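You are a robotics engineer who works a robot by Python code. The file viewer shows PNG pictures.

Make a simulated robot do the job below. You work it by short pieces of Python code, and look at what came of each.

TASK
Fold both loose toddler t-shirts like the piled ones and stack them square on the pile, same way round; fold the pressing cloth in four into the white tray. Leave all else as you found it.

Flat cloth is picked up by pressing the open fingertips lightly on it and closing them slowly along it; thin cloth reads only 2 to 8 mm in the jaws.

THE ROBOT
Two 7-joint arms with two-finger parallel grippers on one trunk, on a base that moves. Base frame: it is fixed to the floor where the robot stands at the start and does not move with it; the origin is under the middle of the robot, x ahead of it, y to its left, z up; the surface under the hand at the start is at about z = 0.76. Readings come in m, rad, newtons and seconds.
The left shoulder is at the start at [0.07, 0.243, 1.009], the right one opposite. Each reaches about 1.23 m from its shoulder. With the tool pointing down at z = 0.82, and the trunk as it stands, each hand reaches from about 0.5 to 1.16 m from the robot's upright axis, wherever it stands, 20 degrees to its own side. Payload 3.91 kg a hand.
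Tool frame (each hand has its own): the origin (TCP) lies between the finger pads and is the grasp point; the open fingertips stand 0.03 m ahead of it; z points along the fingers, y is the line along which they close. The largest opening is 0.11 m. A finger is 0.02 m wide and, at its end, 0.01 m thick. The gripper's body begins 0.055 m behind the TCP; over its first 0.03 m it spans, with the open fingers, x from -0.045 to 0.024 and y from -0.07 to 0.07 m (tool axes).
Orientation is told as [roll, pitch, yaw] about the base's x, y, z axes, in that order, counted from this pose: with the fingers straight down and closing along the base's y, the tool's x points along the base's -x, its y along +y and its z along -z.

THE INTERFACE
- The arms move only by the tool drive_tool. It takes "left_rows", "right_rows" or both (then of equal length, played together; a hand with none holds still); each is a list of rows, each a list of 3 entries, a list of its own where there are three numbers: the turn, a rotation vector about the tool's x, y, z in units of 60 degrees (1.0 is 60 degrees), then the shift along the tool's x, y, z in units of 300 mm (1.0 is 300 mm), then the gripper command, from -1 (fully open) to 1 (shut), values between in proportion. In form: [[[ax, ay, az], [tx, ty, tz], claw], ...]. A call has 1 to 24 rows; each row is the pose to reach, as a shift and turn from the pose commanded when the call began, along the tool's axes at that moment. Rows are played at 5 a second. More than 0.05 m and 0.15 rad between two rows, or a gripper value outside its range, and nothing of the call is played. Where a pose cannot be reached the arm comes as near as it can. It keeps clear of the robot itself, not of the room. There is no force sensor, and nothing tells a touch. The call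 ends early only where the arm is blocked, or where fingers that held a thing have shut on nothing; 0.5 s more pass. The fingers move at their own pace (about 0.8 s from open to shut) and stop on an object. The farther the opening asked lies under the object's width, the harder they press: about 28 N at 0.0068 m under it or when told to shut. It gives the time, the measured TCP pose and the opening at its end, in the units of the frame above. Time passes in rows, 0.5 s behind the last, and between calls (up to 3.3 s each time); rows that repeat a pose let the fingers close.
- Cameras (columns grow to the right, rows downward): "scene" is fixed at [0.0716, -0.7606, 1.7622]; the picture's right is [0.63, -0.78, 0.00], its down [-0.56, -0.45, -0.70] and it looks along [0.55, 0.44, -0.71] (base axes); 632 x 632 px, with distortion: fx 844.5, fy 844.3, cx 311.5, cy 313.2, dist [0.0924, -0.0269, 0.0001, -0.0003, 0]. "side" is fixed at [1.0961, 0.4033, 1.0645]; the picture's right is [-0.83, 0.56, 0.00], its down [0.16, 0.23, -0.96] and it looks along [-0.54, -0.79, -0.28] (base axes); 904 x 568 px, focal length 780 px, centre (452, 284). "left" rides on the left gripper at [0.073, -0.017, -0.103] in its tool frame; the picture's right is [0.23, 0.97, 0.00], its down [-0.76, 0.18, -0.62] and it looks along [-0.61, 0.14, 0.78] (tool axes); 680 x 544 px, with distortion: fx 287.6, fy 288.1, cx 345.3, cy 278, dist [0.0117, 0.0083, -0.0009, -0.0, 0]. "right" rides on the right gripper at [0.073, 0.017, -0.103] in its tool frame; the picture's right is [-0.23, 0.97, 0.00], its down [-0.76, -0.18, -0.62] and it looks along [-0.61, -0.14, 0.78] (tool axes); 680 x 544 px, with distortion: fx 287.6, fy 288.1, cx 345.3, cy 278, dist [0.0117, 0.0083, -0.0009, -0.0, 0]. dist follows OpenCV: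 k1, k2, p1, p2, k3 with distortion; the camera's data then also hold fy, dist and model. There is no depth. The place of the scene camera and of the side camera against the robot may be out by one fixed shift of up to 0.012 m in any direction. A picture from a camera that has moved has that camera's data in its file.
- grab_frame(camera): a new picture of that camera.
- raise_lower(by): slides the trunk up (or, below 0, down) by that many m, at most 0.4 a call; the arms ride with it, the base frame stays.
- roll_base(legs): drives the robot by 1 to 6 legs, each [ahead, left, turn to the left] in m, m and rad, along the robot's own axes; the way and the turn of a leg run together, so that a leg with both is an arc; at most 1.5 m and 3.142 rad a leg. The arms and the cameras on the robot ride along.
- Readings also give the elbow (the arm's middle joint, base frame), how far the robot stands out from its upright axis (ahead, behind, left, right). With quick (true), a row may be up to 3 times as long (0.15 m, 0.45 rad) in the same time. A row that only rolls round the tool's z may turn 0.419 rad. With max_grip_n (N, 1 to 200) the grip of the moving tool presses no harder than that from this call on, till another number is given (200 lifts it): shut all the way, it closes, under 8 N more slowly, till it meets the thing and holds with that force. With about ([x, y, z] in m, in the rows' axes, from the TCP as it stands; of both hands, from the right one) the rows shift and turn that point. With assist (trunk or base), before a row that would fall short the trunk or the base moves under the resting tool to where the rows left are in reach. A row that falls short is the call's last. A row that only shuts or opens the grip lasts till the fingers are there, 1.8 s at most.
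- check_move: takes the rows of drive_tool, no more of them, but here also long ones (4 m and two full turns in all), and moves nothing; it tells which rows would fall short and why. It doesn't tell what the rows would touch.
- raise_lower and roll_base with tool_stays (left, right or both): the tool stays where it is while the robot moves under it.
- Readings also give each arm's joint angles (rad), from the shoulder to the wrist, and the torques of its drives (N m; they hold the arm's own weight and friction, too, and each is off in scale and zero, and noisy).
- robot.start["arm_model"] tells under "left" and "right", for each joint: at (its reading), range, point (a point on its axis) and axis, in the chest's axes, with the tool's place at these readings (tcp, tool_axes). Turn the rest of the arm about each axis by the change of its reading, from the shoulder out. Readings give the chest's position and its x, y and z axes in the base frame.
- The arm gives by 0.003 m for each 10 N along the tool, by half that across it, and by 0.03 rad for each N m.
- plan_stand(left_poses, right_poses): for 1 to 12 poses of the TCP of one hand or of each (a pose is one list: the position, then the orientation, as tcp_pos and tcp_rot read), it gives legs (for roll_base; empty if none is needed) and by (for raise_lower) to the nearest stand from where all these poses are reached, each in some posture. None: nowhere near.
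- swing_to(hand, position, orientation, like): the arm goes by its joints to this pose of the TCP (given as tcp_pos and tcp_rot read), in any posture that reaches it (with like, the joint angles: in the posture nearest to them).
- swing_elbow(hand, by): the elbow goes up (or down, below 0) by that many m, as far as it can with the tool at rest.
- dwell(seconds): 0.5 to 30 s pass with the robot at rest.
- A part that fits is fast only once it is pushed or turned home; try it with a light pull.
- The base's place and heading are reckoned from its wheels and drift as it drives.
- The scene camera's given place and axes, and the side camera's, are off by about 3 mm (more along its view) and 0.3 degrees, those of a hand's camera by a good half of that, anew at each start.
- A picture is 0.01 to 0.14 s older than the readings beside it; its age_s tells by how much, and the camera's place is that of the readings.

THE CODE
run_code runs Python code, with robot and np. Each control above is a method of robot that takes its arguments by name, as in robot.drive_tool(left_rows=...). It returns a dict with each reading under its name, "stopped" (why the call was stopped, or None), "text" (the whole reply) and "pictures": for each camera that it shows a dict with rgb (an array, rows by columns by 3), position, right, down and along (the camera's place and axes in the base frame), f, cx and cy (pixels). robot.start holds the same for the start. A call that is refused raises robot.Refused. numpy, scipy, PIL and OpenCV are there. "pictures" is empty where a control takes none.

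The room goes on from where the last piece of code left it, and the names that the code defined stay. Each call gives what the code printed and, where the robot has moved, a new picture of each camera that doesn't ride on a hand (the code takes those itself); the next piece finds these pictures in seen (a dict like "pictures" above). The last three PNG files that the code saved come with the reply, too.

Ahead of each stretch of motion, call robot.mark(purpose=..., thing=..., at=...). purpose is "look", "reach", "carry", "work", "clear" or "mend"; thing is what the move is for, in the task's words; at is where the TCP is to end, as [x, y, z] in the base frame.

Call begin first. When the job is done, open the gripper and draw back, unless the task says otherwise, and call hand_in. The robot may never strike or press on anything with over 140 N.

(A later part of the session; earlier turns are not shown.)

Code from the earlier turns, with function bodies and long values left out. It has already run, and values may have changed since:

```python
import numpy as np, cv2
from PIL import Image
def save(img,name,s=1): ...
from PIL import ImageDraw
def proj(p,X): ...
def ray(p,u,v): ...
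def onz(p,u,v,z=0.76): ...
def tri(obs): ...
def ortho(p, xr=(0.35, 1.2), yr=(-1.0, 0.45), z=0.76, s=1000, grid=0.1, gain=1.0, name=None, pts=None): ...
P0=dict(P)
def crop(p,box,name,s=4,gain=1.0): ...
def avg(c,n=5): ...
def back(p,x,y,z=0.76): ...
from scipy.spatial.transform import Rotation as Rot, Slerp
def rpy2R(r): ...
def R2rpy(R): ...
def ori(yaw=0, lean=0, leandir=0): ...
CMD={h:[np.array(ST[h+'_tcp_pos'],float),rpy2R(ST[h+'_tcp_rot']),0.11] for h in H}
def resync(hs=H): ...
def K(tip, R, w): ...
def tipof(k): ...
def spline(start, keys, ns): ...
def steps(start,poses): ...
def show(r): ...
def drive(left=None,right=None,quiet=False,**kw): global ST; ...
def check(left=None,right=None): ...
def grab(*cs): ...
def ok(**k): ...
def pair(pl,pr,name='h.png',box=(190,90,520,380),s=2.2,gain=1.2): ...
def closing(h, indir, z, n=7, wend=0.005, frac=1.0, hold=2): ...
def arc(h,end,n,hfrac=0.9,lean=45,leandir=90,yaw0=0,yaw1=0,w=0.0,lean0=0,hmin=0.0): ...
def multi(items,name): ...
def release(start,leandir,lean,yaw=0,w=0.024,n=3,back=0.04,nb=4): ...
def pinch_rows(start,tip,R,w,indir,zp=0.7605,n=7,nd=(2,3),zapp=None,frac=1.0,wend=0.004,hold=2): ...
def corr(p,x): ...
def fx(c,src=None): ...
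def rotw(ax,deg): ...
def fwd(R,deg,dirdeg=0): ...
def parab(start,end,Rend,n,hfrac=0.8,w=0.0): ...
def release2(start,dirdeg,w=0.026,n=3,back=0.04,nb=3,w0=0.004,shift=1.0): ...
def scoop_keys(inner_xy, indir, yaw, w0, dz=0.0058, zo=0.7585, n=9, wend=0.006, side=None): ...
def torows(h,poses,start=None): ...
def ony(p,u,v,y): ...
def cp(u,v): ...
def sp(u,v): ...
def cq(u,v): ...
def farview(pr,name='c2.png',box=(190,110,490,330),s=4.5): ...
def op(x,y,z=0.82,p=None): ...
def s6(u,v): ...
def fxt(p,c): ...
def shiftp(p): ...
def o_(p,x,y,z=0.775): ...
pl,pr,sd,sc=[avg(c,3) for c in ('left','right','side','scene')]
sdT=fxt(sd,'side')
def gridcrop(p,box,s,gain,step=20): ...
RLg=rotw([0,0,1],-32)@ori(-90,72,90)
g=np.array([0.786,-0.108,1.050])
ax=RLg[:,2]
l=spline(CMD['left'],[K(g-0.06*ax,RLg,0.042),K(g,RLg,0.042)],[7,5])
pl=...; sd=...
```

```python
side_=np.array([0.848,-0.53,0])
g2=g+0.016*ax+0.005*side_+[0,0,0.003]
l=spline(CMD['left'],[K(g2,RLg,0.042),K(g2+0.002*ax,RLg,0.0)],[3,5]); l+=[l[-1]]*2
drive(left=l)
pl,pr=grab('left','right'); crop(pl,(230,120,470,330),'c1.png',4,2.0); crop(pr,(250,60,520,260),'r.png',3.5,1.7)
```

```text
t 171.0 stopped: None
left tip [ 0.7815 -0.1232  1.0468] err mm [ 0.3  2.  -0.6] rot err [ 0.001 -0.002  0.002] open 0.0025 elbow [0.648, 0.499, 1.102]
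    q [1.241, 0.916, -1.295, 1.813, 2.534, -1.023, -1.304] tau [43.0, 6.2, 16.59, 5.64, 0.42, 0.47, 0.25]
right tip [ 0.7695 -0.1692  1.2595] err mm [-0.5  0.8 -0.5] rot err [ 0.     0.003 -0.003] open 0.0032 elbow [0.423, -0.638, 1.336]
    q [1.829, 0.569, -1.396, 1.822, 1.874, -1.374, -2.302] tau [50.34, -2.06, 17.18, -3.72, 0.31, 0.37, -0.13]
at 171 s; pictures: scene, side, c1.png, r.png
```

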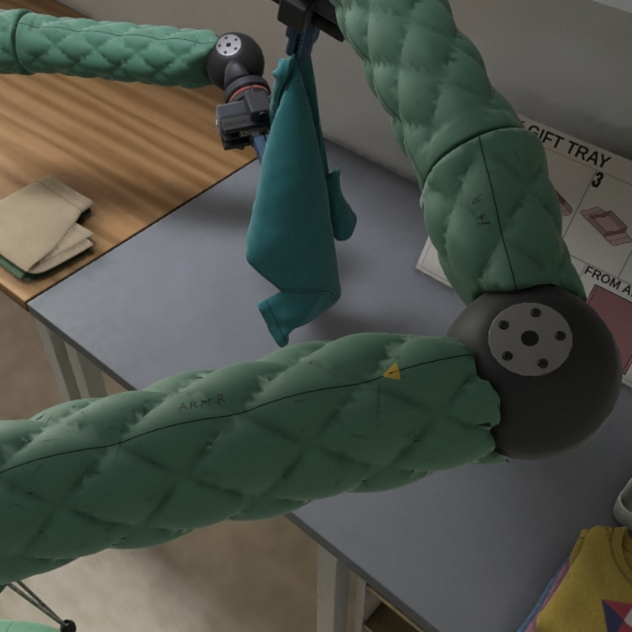

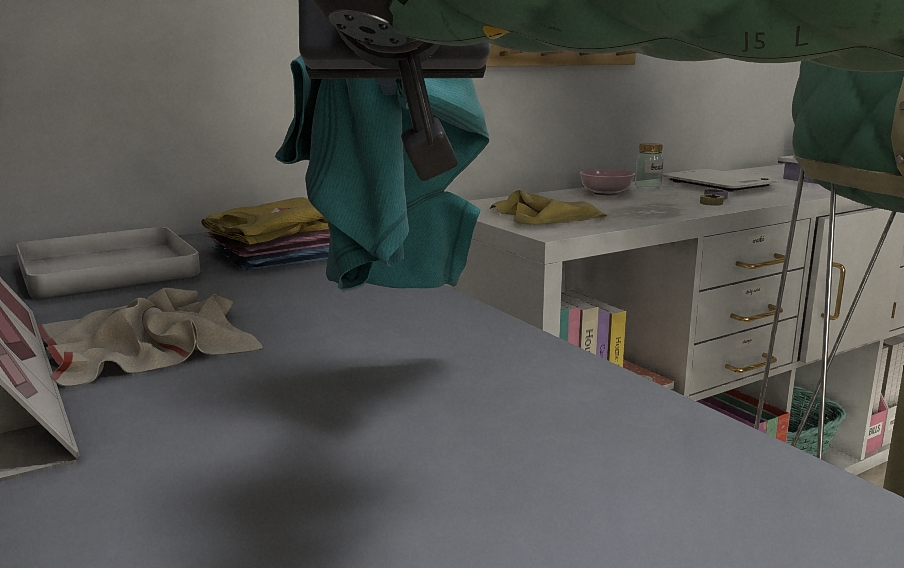

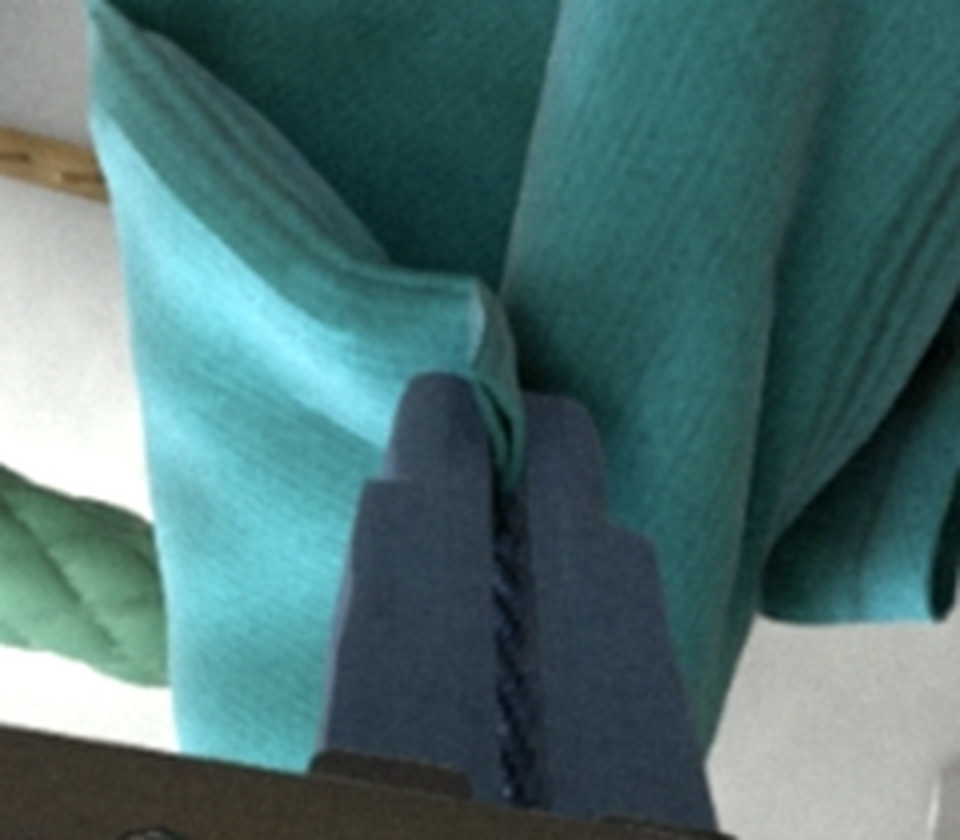

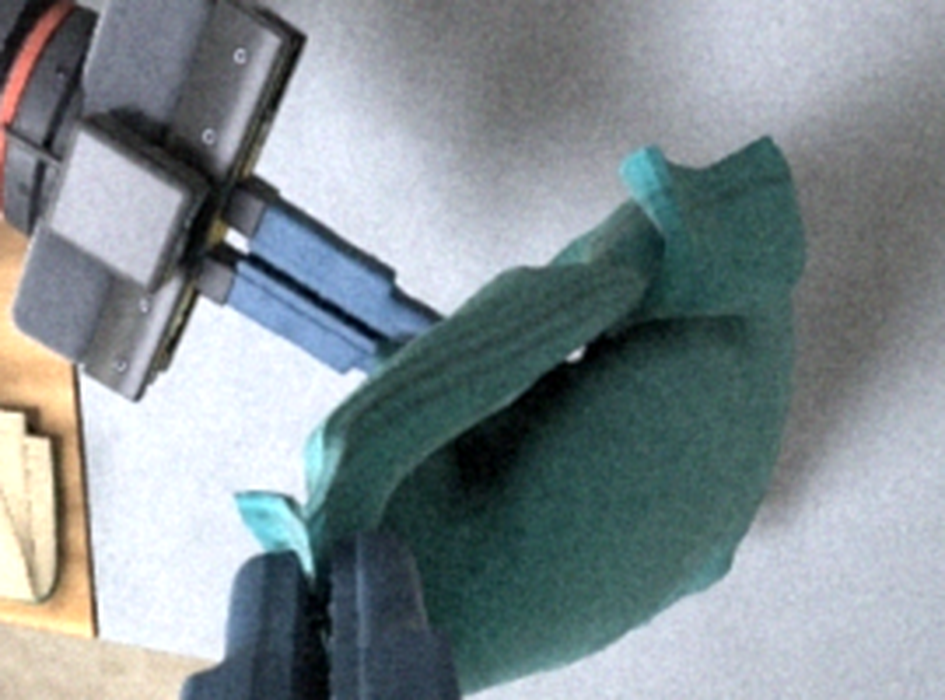

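```python
RLs=ori(-90,22,90); RRs=ori(90,22,-90)
n=20; l=[]; r_=[]
tl0=tipof(CMD['left']); tr0=tipof(CMD['right']); tr1=np.array([0.72,-0.15,1.21])
v0=tl0-tr0; a0=np.arctan2(v0[2],v0[1])
sL=Slerp([0,1],Rot.from_matrix(np.array([CMD['left'][1],RLs]))); sR=Slerp([0,1],Rot.from_matrix(np.array([CMD['right'][1],RRs])))
for i in range(1,n+1):
    s=i/n; u=0.5*s+0.5*(3*s*s-2*s**3)
    tr=tr0+(tr1-tr0)*u; a=a0*(1-u); rad=0.218-0.012*np.sin(np.pi*u)
    l.append(K(tr+[v0[0]*(1-u),rad*np.cos(a),rad*np.sin(a)],sL(u).as_matrix(),0)); r_.append(K(tr,sR(u).as_matrix(),0))
print(steps(CMD['left'],l),steps(CMD['right'],r_))
if ok(left=l,right=r_):
    robot.mark(purpose='work',thing="teal t-shirt: spread it by the hem",at=l[-1][0].tolist())
    drive(left=l,right=r_)
    pl,pr,sd,sc=grab('left','right','side','scene'); pair(pl,pr,box=(100,0,600,380),s=1.5,gain=1.7); crop(sc,(50,0,400,350),'c1.png',2.6,2.0)
```

```text
(np.float64(0.017192186375787264), 0.06401634211873895) (np.float64(0.004252091489303214), 0.11202276422047239)
every row is in reach
t 175.6 stopped: None
left tip [0.7199 0.0698 1.2093] err mm [-0.2  1.9 -0.7] rot err [-0.002 -0.003 -0.002] open 0.0025 elbow [0.561, 0.61, 1.274]
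    q [1.826, 1.189, -1.401, 2.176, 1.967, -1.466, -0.234] tau [29.85, -7.97, 13.82, -2.39, -0.18, 0.46, 0.16]
right tip [ 0.7198 -0.1492  1.2088] err mm [-0.3  0.8 -1.2] rot err [-0.002 -0.002 -0.001] open 0.0032 elbow [0.411, -0.632, 1.379]
    q [1.941, 0.565, -1.616, 1.866, 2.114, -1.3, -0.586] tau [49.18, -1.89, 17.32, -5.29, 0.49, 0.32, 0.04]
at 176 s; pictures: scene, side, h.png, c1.png
```

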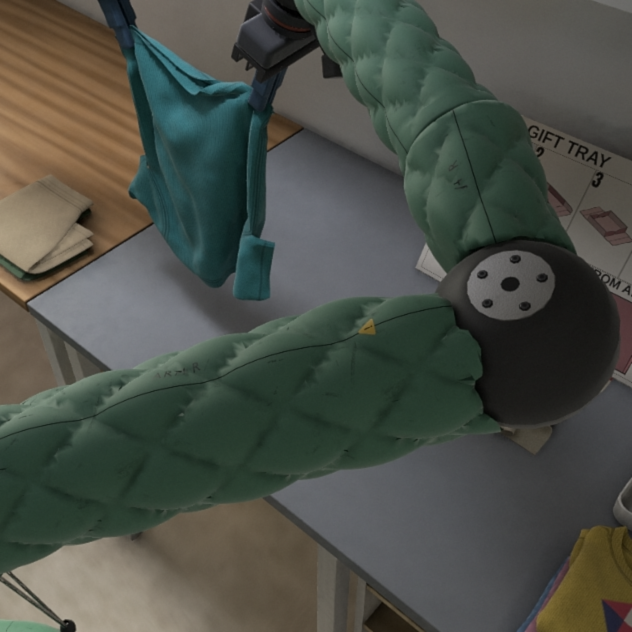

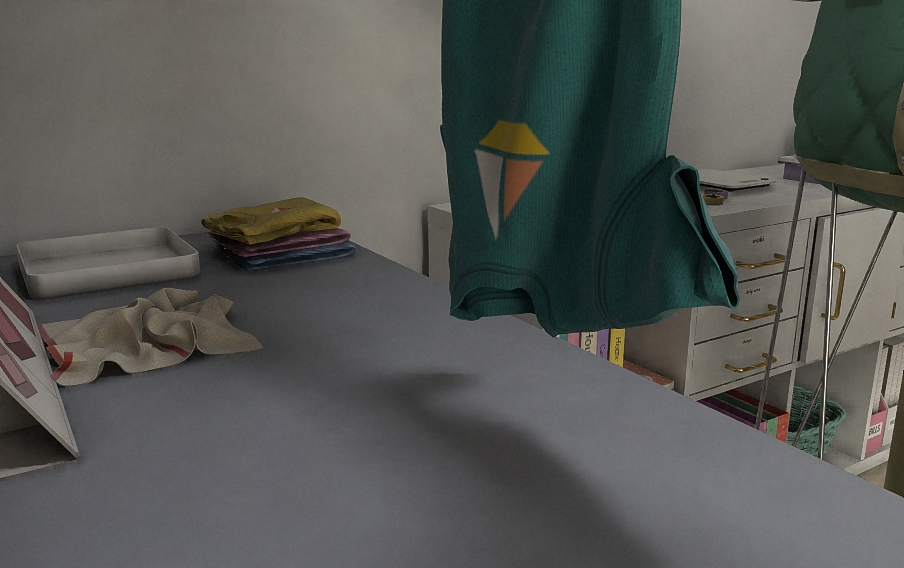

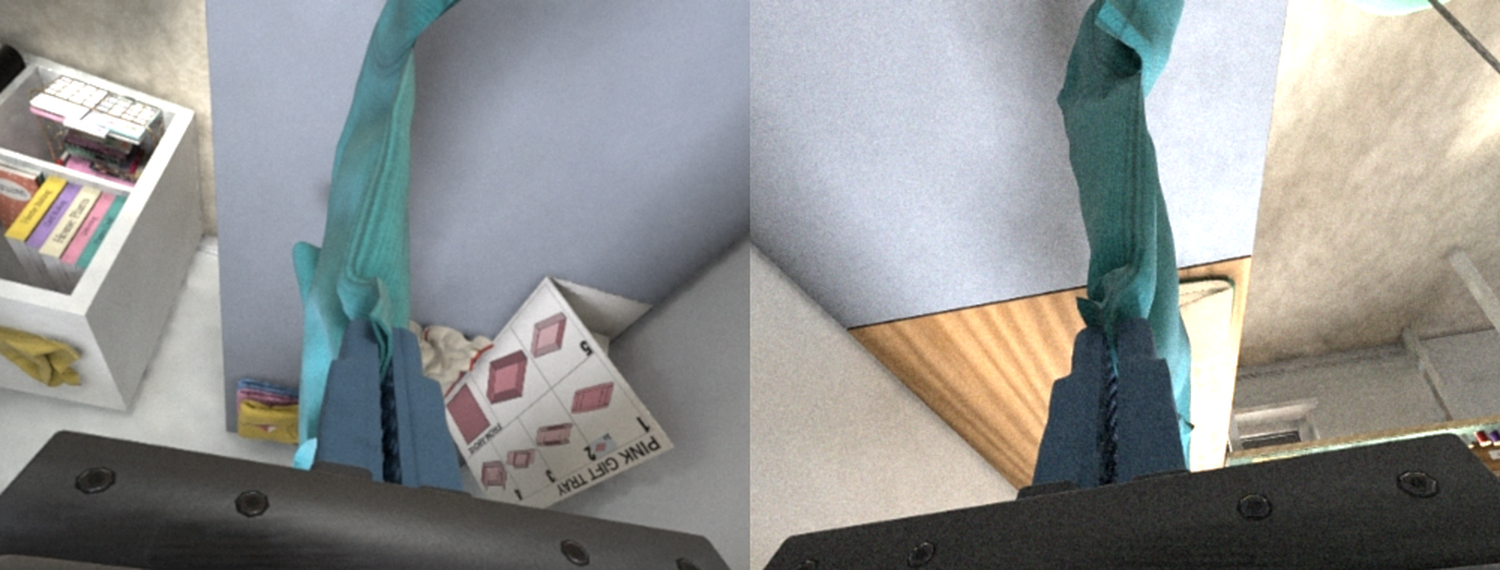

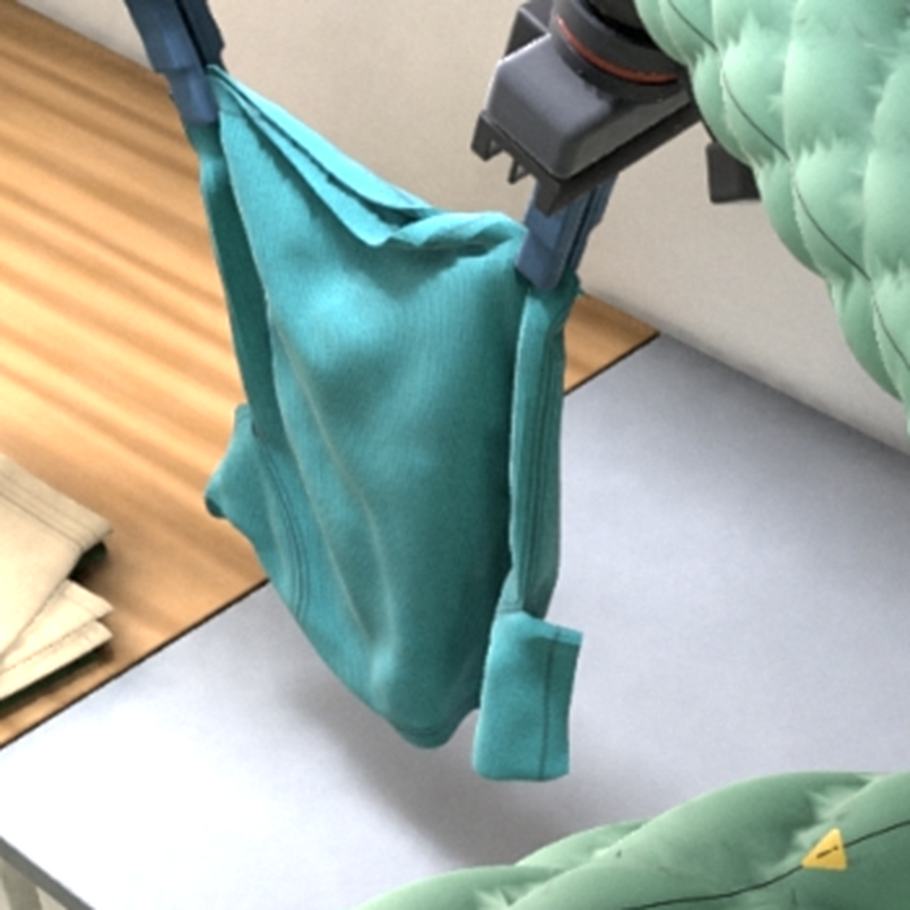

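```python
sdT=fxt(sd,'side'); scT=fxt(sc,'scene')
def onx(p,u,v,x):
    d=ray(p,u,v); return p['position']+d*(x-p['position'][0])/d[0]
print('collar R tip',tri([(sdT,456,319),(scT,50+430/2.6,747/2.6)]))
print('L armpit',tri([(sdT,667,157),(scT,50+255/2.6,435/2.6)]),'L cuff top',tri([(sdT,735,307),(scT,50+213/2.6,512/2.6)]))
print('hem mid',onx(scT,50+375/2.6,243/2.6,0.70),onx(scT,50+420/2.6,205/2.6,0.73))
print('sign top-left',tri([(fxt(P0['scene'],'scene'),487,101),(shiftp(P0['left']),0,0)])[0] if False else [ony(scT,487,101,y).round(3) for y in (-0.205,-0.215)])
```

```text
collar R tip (array([ 0.72287648, -0.06698733,  0.85701076]), [0.03216156014262827, 0.03216156014262822])
L armpit (array([0.71626285, 0.08894871, 1.00548686]), [0.0008893690451747246, 0.0008893690451746405]) L cuff top (array([0.71424926, 0.14260944, 0.92549361]), [0.0009161576026208007, 0.00091615760262069])
hem mid [ 0.7        -0.04801588  1.18956056] [ 0.73       -0.05035687  1.1971827 ]
sign top-left [array([ 1.203, -0.205,  0.997]), array([ 1.182, -0.215,  1.011])]
at 176 s; pictures: none, as the robot has not moved
```

```python
yc=-0.04
RLs=ori(-90,20,90); RRs=ori(90,20,-90)
l=spline(CMD['left'],[K([0.65,yc+0.118,1.19],RLs,0),K([0.575,yc+0.121,1.16],RLs,0)],[6,7]); r_=spline(CMD['right'],[K([0.65,yc-0.118,1.19],RRs,0),K([0.575,yc-0.121,1.16],RRs,0)],[6,7])
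l+=[l[-1]]*2
fl=[K([0.78,yc+0.121,0.95],ori(-90,12,90),0),K([1.0,yc+0.121,0.775],fwd(ori(-90,5,90),15),0)]; fr=[K([0.78,yc-0.121,0.95],ori(90,12,-90),0),K([1.0,yc-0.121,0.775],fwd(ori(90,5,-90),15),0)]
if ok(left=l+fl,right=r_+[r_[-1]]*2+fr):
    drive(left=l,right=r_)
    pl,pr,sd,sc=grab('left','right','side','scene'); pair(pl,pr,box=(100,0,600,380),s=1.5,gain=1.7); crop(sc,(0,50,350,450),'c1.png',2.4,2.0)
```

```text
every row is in reach
t 181.1 stopped: None
left tip [0.5748 0.0836 1.1588] err mm [-0.2  2.8 -1.3] rot err [-0.007 -0.     0.004] open 0.0025 elbow [0.516, 0.648, 1.262]
    q [1.843, 1.299, -1.41, 2.503, 1.962, -1.403, -0.026] tau [22.89, -9.95, 11.19, -3.95, -0.36, 0.2, 0.29]
right tip [ 0.574  -0.1601  1.1596] err mm [-0.8  1.1 -0.4] rot err [-0.005  0.004  0.005] open 0.0032 elbow [0.348, -0.685, 1.374]
    q [1.97, 0.716, -1.646, 2.222, 2.054, -1.222, -0.408] tau [41.4, -4.73, 14.25, -5.37, 0.42, 0.26, -0.03]
at 181 s; pictures: scene, side, h.png, c1.png
```

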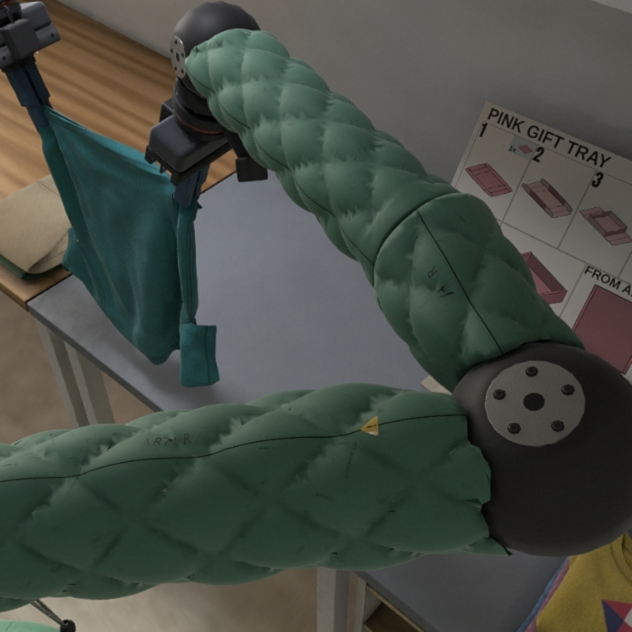

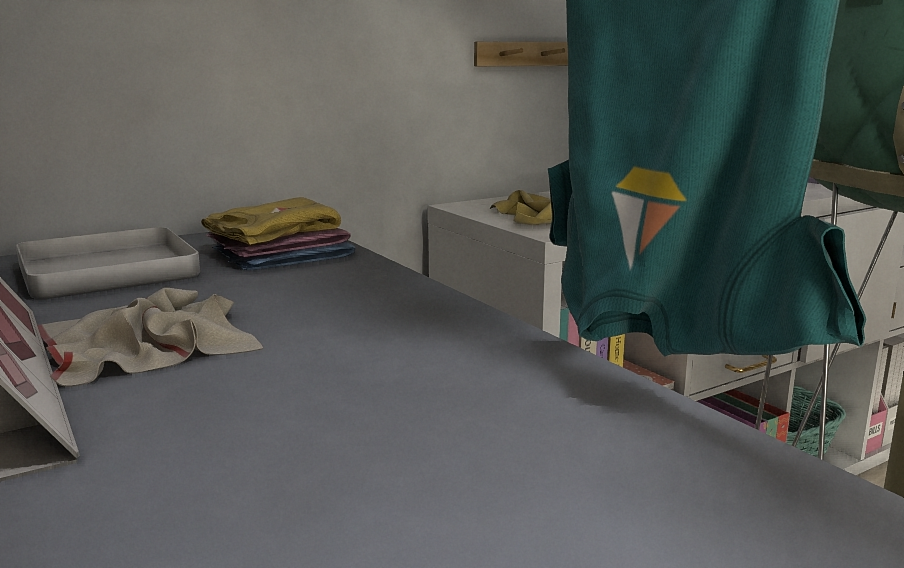

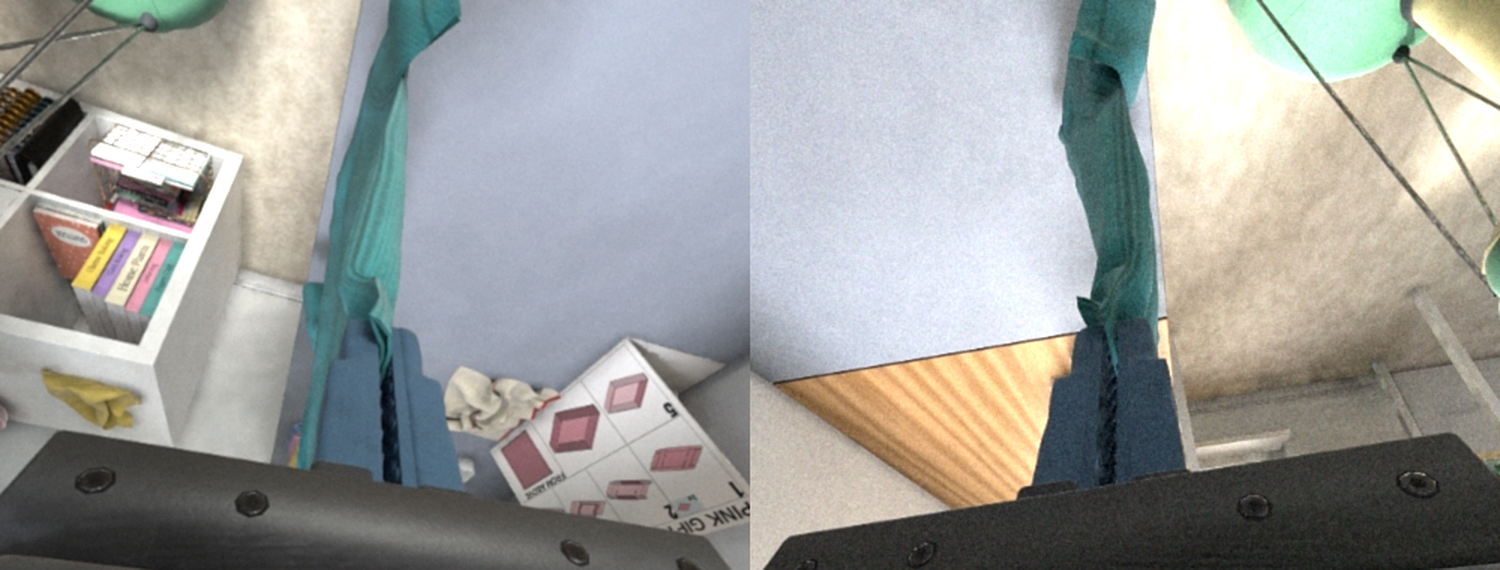

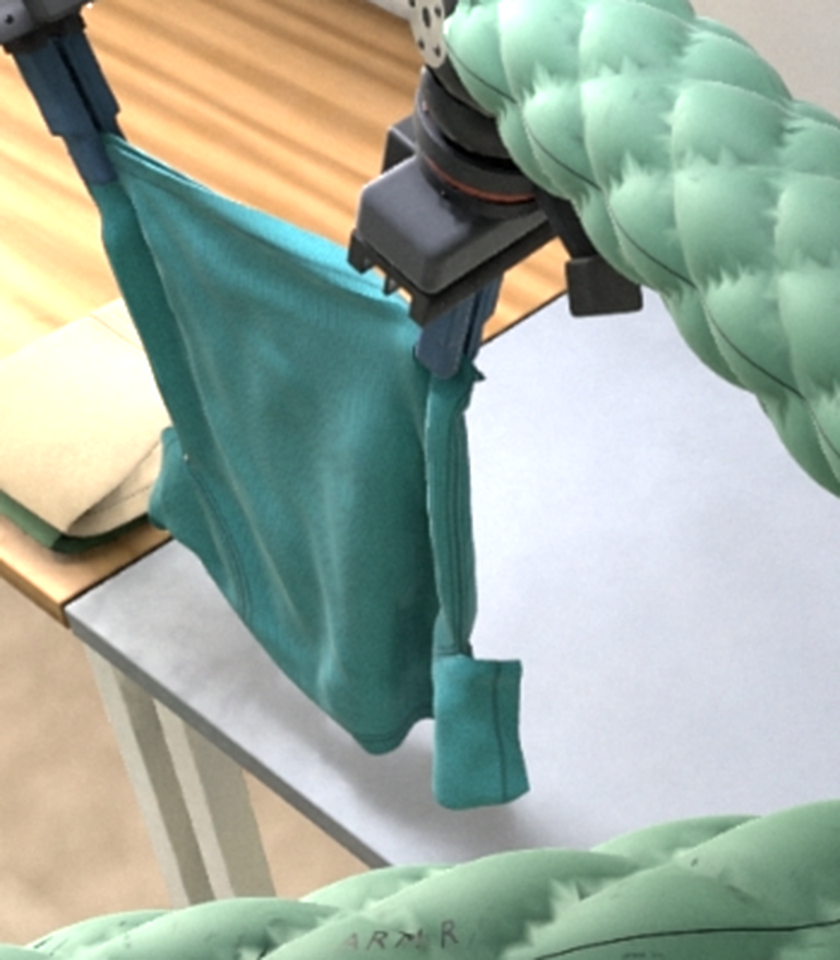

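```python
yc=-0.02
def both(keys,ns,hw,yc,extra=0):
    l=spline(CMD['left'],[K([x,yc+hw,z],fwd(ori(-90,s,90),f),0) for x,z,s,f in keys],ns)
    r=spline(CMD['right'],[K([x,yc-hw,z],fwd(ori(90,s,-90),f),0) for x,z,s,f in keys],ns)
    return l,r
l,r_=both([(0.59,1.13,19,0),(0.65,1.07,17,0),(0.80,0.935,12,3),(0.945,0.80,7,12),(0.98,0.776,6,18)],[3,3,6,7,4],0.1205,yc)
print(steps(CMD['left'],l))
if ok(left=l,right=r_):
    robot.mark(purpose='work',thing="teal t-shirt: lay it flat, chest down",at=l[-1][0].tolist())
    drive(left=l,right=r_)
    pl,pr,sd,sc=grab('left','right','side','scene')
    multi([ortho(p,xr=(0.55,1.05),yr=(-0.32,0.28),z=0.765,s=1200,grid=0.05,gain=1.6) for p in (fxt(sc,'scene'),fxt(sd,'side'))],'o1.png')
    pair(pl,pr,box=(0,0,680,380),s=1.1,gain=1.6)
```

```text
(np.float64(0.0351504929112927), 0.02654073061410318)
every row is in reach
t 189.0 stopped: None
left tip [0.9799 0.1025 0.7751] err mm [-0.1  2.1 -0.9] rot err [-0.001  0.     0.002] open 0.0025 elbow [0.681, 0.451, 1.136]
    q [1.389, 0.824, -1.696, 1.333, 1.805, -1.426, -0.794] tau [49.06, 4.88, 14.61, 3.21, -0.18, 0.02, 0.21]
right tip [ 0.9803 -0.1399  0.7751] err mm [ 0.4  0.6 -0.9] rot err [-0.002  0.002 -0.   ] open 0.0032 elbow [0.5899, -0.346, 1.132]
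    q [1.442, -0.059, -1.868, 0.702, 1.937, -1.513, -1.127] tau [63.14, -1.05, 9.88, -2.5, 0.52, -0.38, -0.09]
at 189 s; pictures: scene, side, o1.png, h.png
```

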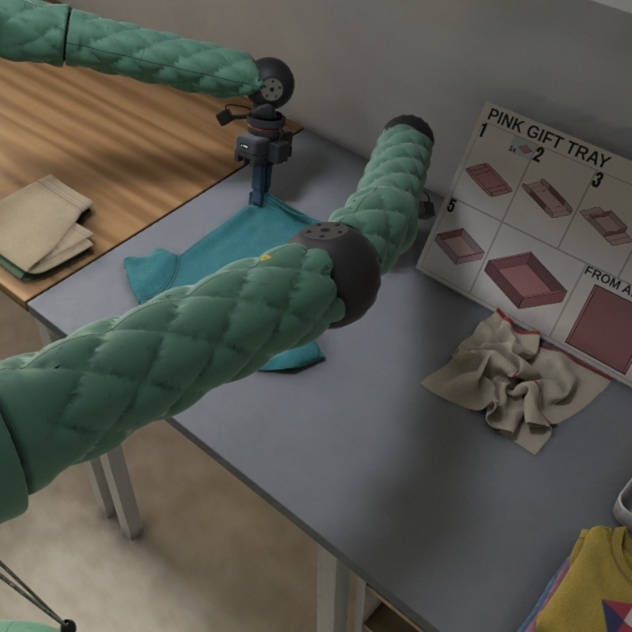

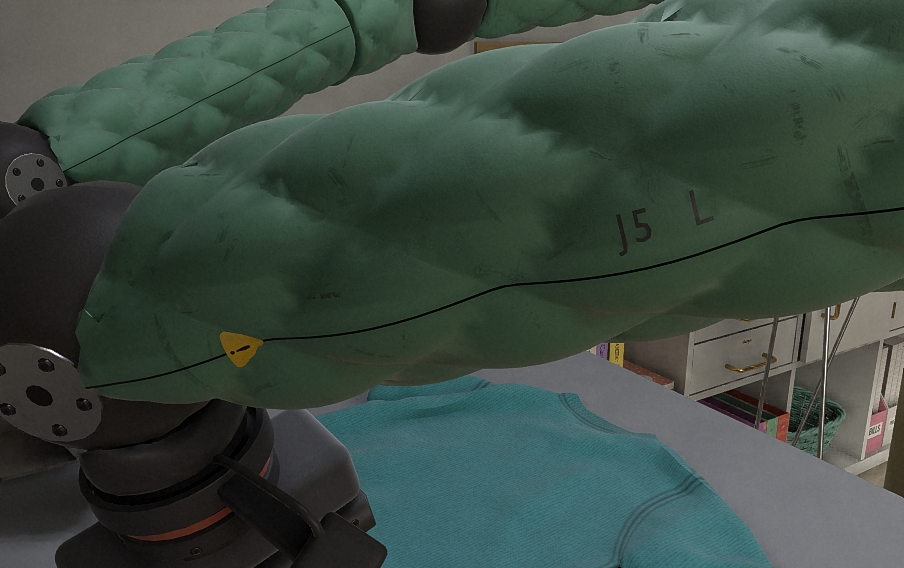

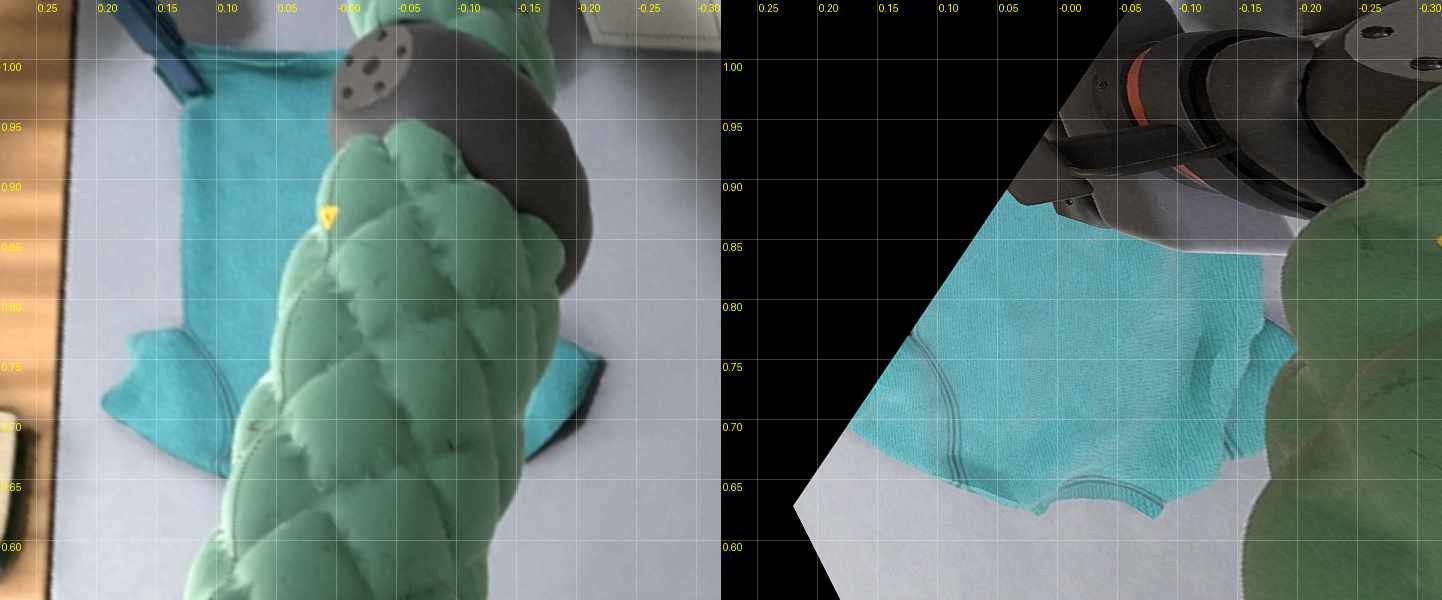

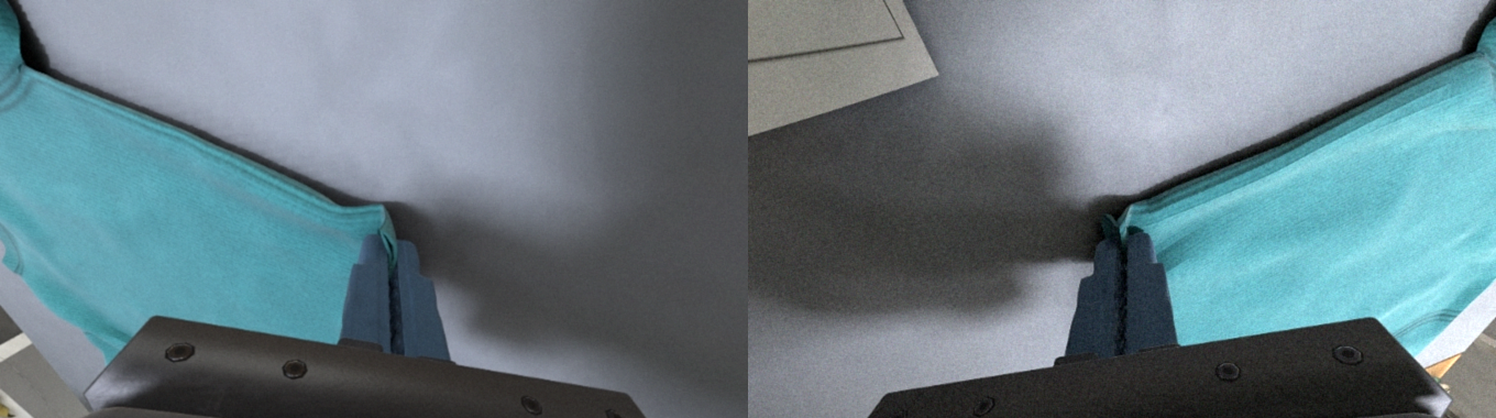

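```python
l=release2(CMD['left'],0,w=0.024,back=0.035); r_=release2(CMD['right'],0,w=0.024,back=0.035)
l+=spline(l[-1],[K([0.985,0.04,0.85],fwd(ori(-60),8),0.03),K([0.98,-0.08,0.85],ori(-25),0.033),K([0.975,-0.145,0.825],ori(0),0.033)],[6,6,5])
r_+=spline(r_[-1],[K([0.88,-0.19,0.86],fwd(ori(58),5),0.03),K([0.76,-0.21,0.86],ori(25),0.035),K([0.725,-0.21,0.84],ori(0),0.036)],[6,6,5])
print(len(l),steps(CMD['left'],l),steps(CMD['right'],r_))
if ok(left=l,right=r_):
    robot.mark(purpose='reach',thing="teal t-shirt: let go, on to the right sleeve and hem corner",at=r_[-1][0].tolist())
    drive(left=l,right=r_)
    pl,pr,sd,sc=grab('left','right','side','scene')
    multi([ortho(p,xr=(0.58,1.05),yr=(-0.3,0.1),z=0.765,s=1250,grid=0.05,gain=1.6) for p in (pl,pr,fxt(sd,'side'))],'o1.png')
    pair(pl,pr,box=(100,0,680,380),s=1.3,gain=1.6)
```

```text
24 (np.float64(0.022562994611785105), 0.1043553779774656) (np.float64(0.024032908534545764), 0.09992077465944589)
every row is in reach
t 195.1 stopped: None
left tip [ 0.9753 -0.1436  0.8247] err mm [ 0.4  1.5 -0.3] rot err [-0.003  0.004  0.   ] open 0.0326 elbow [0.737, 0.29, 1.176]
    q [1.518, 0.511, -1.785, 1.374, 1.569, -1.318, 1.162] tau [56.14, -1.68, 15.09, 1.93, -0.36, 0.17, 0.1]
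right tip [ 0.7243 -0.21    0.8394] err mm [-0.6  0.1 -0.6] rot err [-0.002  0.002  0.002] open 0.0342 elbow [0.484, -0.578, 1.314]
    q [1.817, 0.407, -2.149, 1.894, 1.639, -1.051, 1.108] tau [51.74, -1.15, 15.33, -1.77, 0.38, -0.06, -0.08]
at 195 s; pictures: scene, side, o1.png, h.png
```

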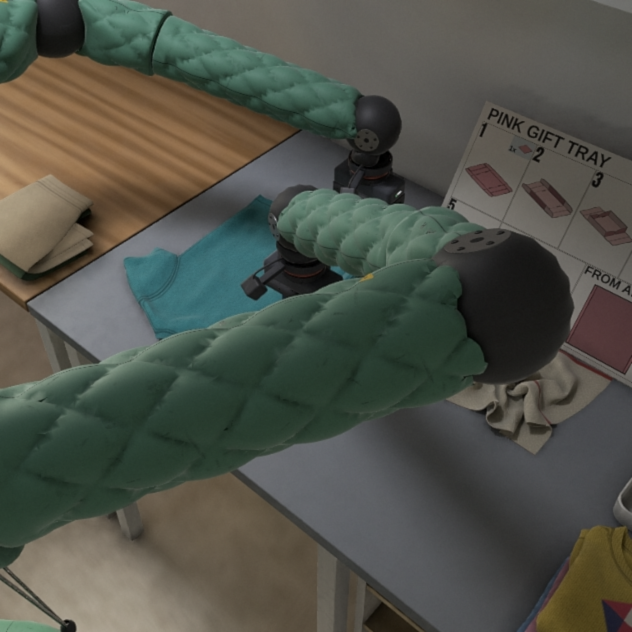

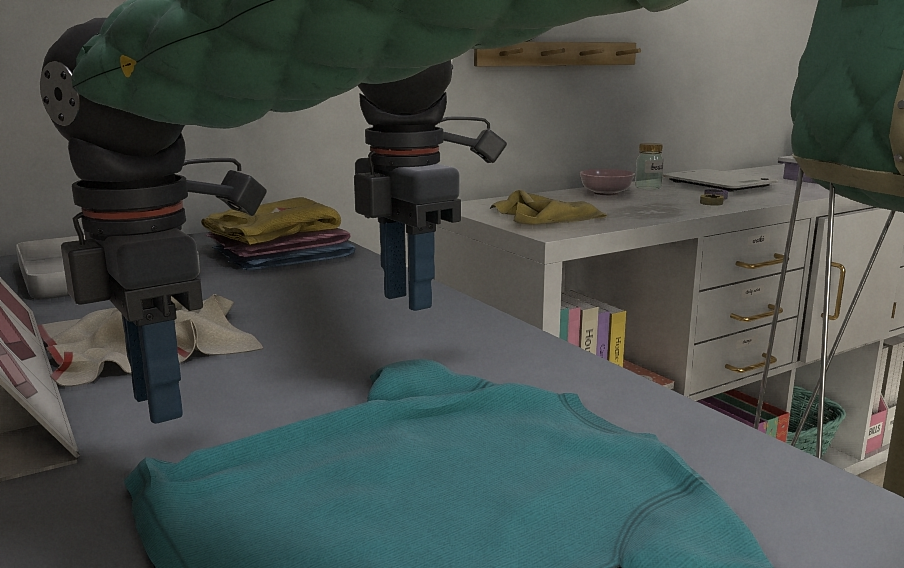

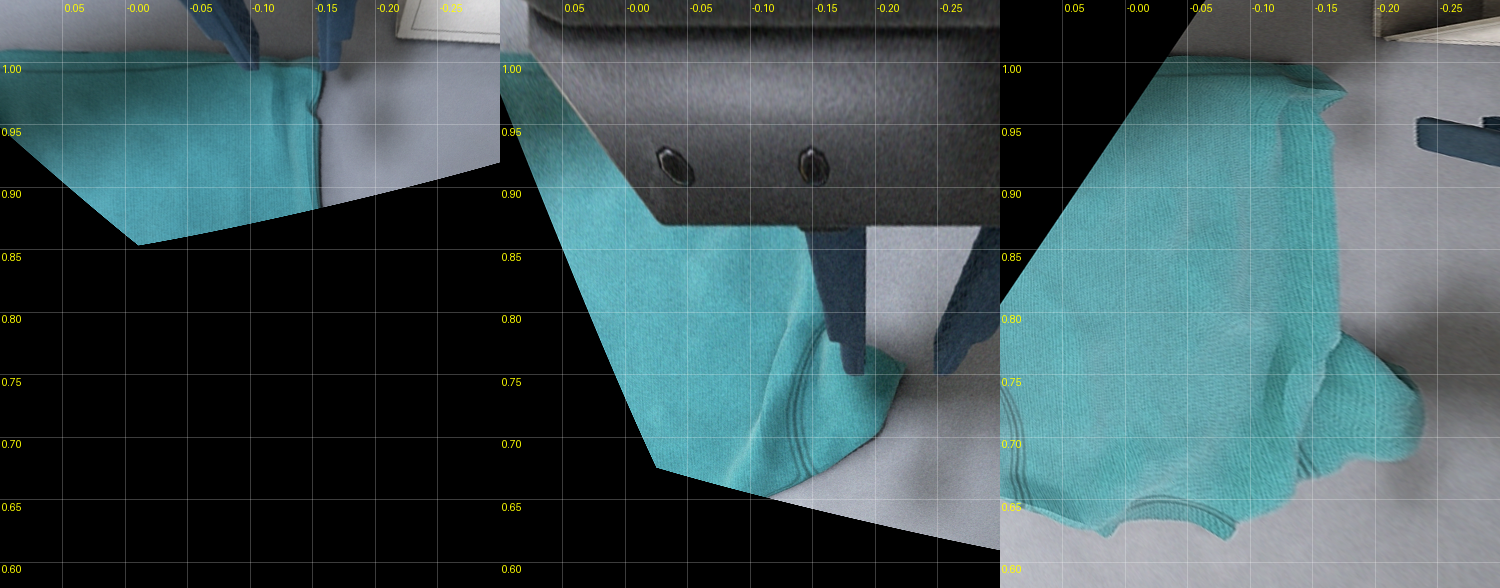

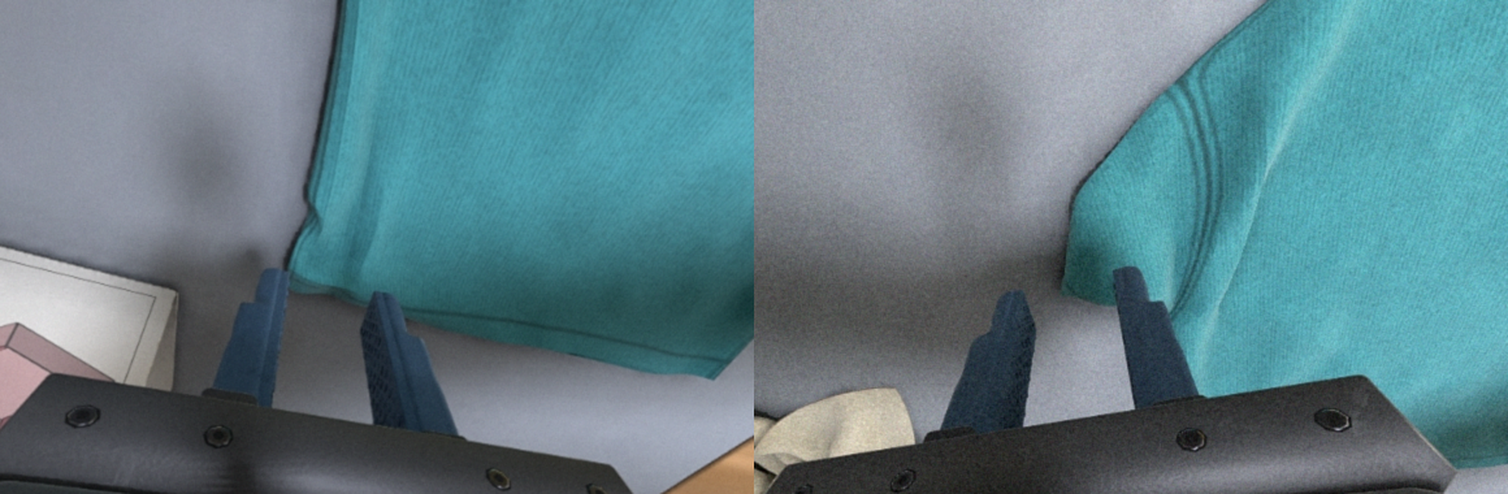

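```python
u=np.array([0.87,0.49,0]); e=np.array([0.686,-0.178,0])
a,b,rows=scoop_keys((e+0.026*u)[:2],u[:2],-61,0.031,dz=0.002,zo=0.759,n=6)
r_=spline(CMD['right'],[K(tipof(a)+[0.005,-0.008,0.02],ori(-52),0.031),a,b],[7,2,2])+rows[:-1]
t=tipof(rows[-1])
r_+=spline(r_[-1],[K(t+[0.004,0.004,0.055],ori(-61),0)],[5])
print(len(r_),steps(CMD['right'],r_))
if ok(right=r_):
    robot.mark(purpose='mend',thing="teal t-shirt: untuck the right sleeve",at=r_[-1][0].tolist())
    drive(right=r_)
    pr,sd=grab('right','side'); crop(pr,(100,0,600,380),'r.png',2.2,1.7); crop(sd,(280,260,700,480),'c1.png',3,1.6)
```

```text
24 (np.float64(0.01187086992502417), 0.12965303014815038)
every row is in reach
t 201.1 stopped: None
left tip [ 0.9754 -0.143   0.8248] err mm [ 0.5  2.1 -0.2] rot err [-0.005  0.004  0.   ] open 0.0326 elbow [0.737, 0.29, 1.176]
    q [1.52, 0.513, -1.784, 1.374, 1.569, -1.319, 1.162] tau [56.09, -1.8, 15.56, 1.72, -0.34, 0.09, 0.17]
right tip [ 0.7095 -0.1621  0.8152] err mm [-0.5  0.5 -0.4] rot err [ 0.002  0.001 -0.   ] open 0.0025 elbow [0.51, -0.544, 1.304]
    q [1.796, 0.328, -2.162, 1.902, 1.607, -1.014, 2.272] tau [52.27, -0.41, 14.81, -0.62, 0.18, -0.07, -0.03]
at 201 s; pictures: scene, side, r.png, c1.png
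```

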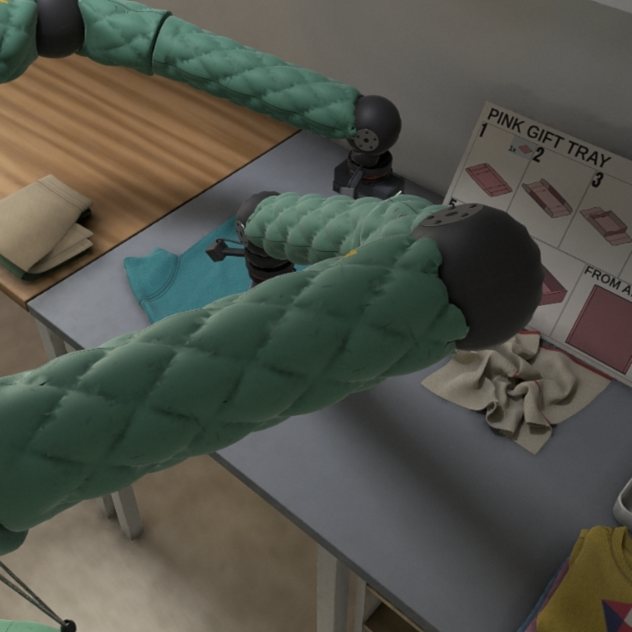

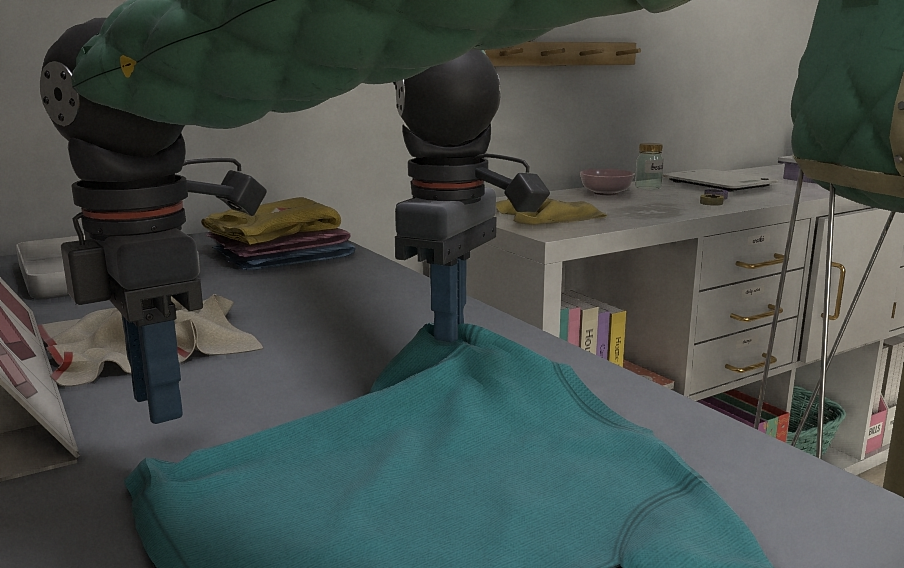

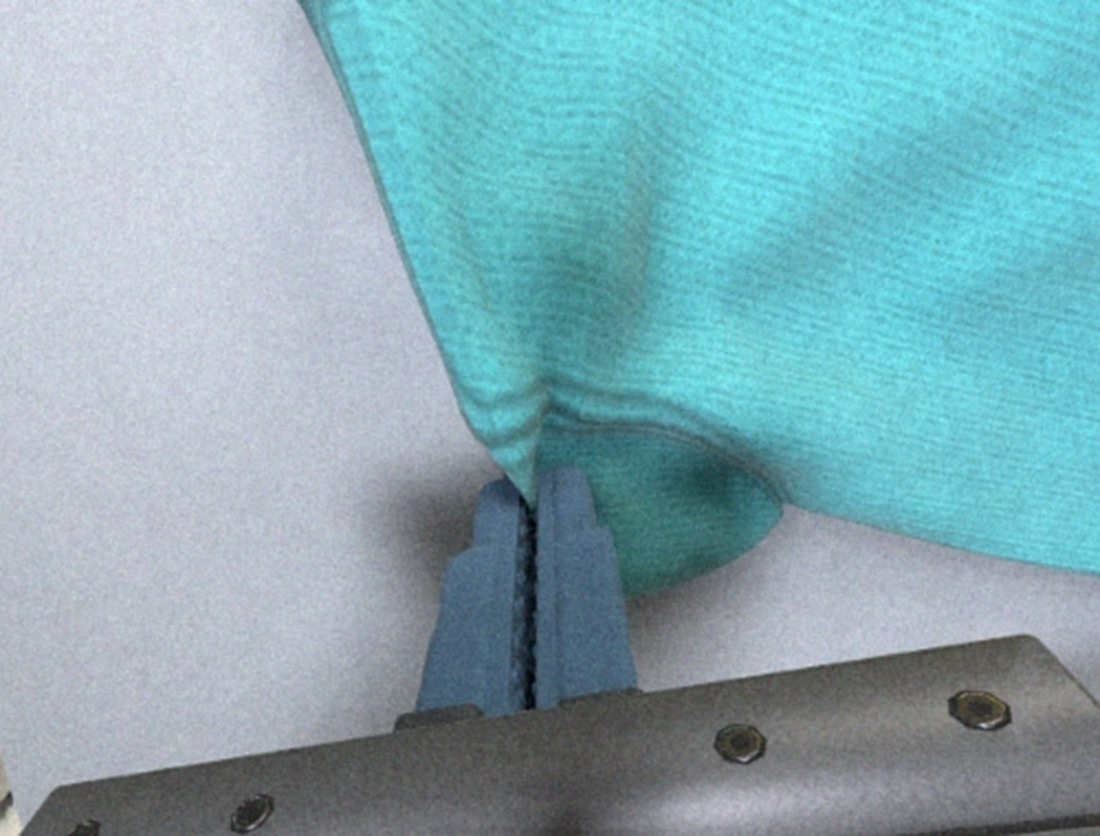

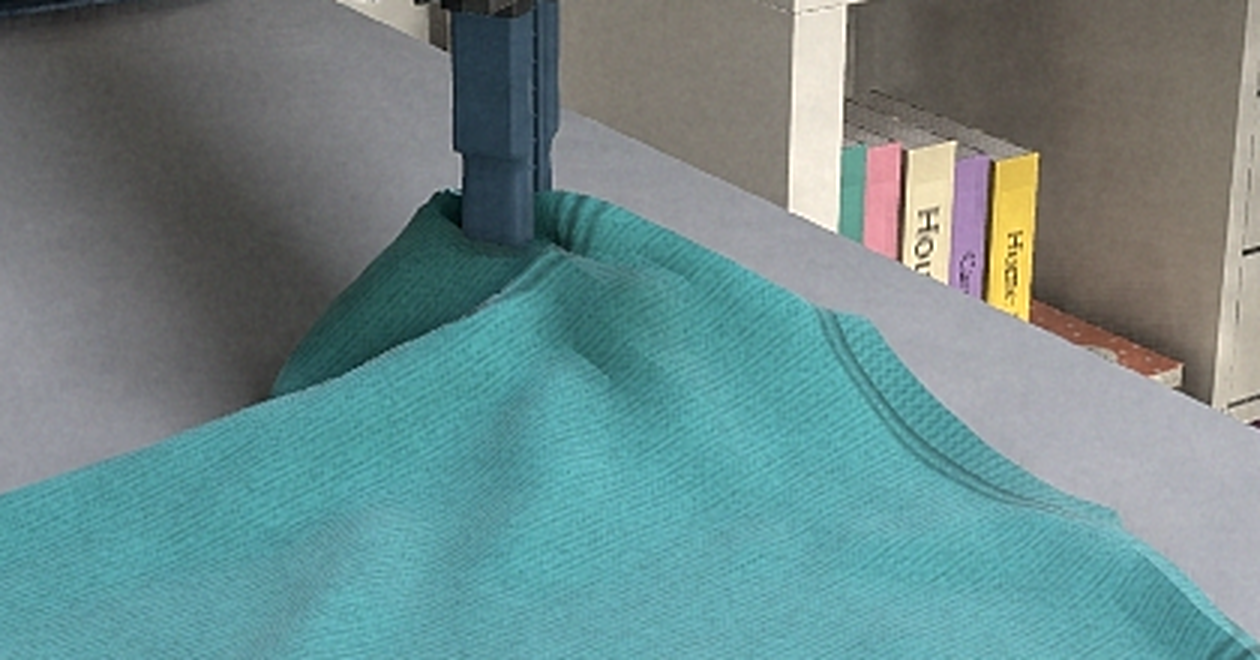

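```python
R1=ori(-61,45,115)
r_=spline(CMD['right'],[K([0.712,-0.185,0.835],ori(-61,28,115),0),K([0.708,-0.195,0.815],R1,0),K([0.703,-0.178,0.773],R1,0)],[4,3,4])
r_+=release2(r_[-1],0,w=0.022,shift=0,back=0.03,nb=2,n=2)
r_+=spline(r_[-1],[K([0.71,-0.19,0.825],ori(-35,20,115),0.03),K([0.722,-0.235,0.825],ori(-10,0,115),0.034)],[4,4])
print(len(r_),steps(CMD['right'],r_))
if ok(right=r_):
    drive(right=r_,quick=True)
    pr,sd=grab('right','side'); crop(pr,(100,0,680,380),'r.png',2,1.7); crop(sd,(280,260,700,480),'c1.png',3,1.6)
```

```text
24 (np.float64(0.016925533429735407), 0.15672799729188816)
every row is in reach
t 207.1 stopped: None
left tip [ 0.975  -0.1435  0.8247] err mm [ 0.1  1.6 -0.3] rot err [-0.003  0.004  0.   ] open 0.0326 elbow [0.737, 0.289, 1.177]
    q [1.515, 0.511, -1.785, 1.372, 1.567, -1.314, 1.161] tau [56.74, -1.45, 15.88, 1.2, -0.25, 0.01, 0.11]
right tip [ 0.7215 -0.2349  0.8246] err mm [-0.6 -0.1 -0.4] rot err [ 0.007 -0.003  0.004] open 0.0337 elbow [0.459, -0.622, 1.246]
    q [1.672, 0.51, -2.007, 1.895, 1.52, -1.168, 1.253] tau [51.99, -1.14, 16.14, 0.38, 0.21, -0.12, -0.07]
at 207 s; pictures: scene, side, r.png, c1.png
```

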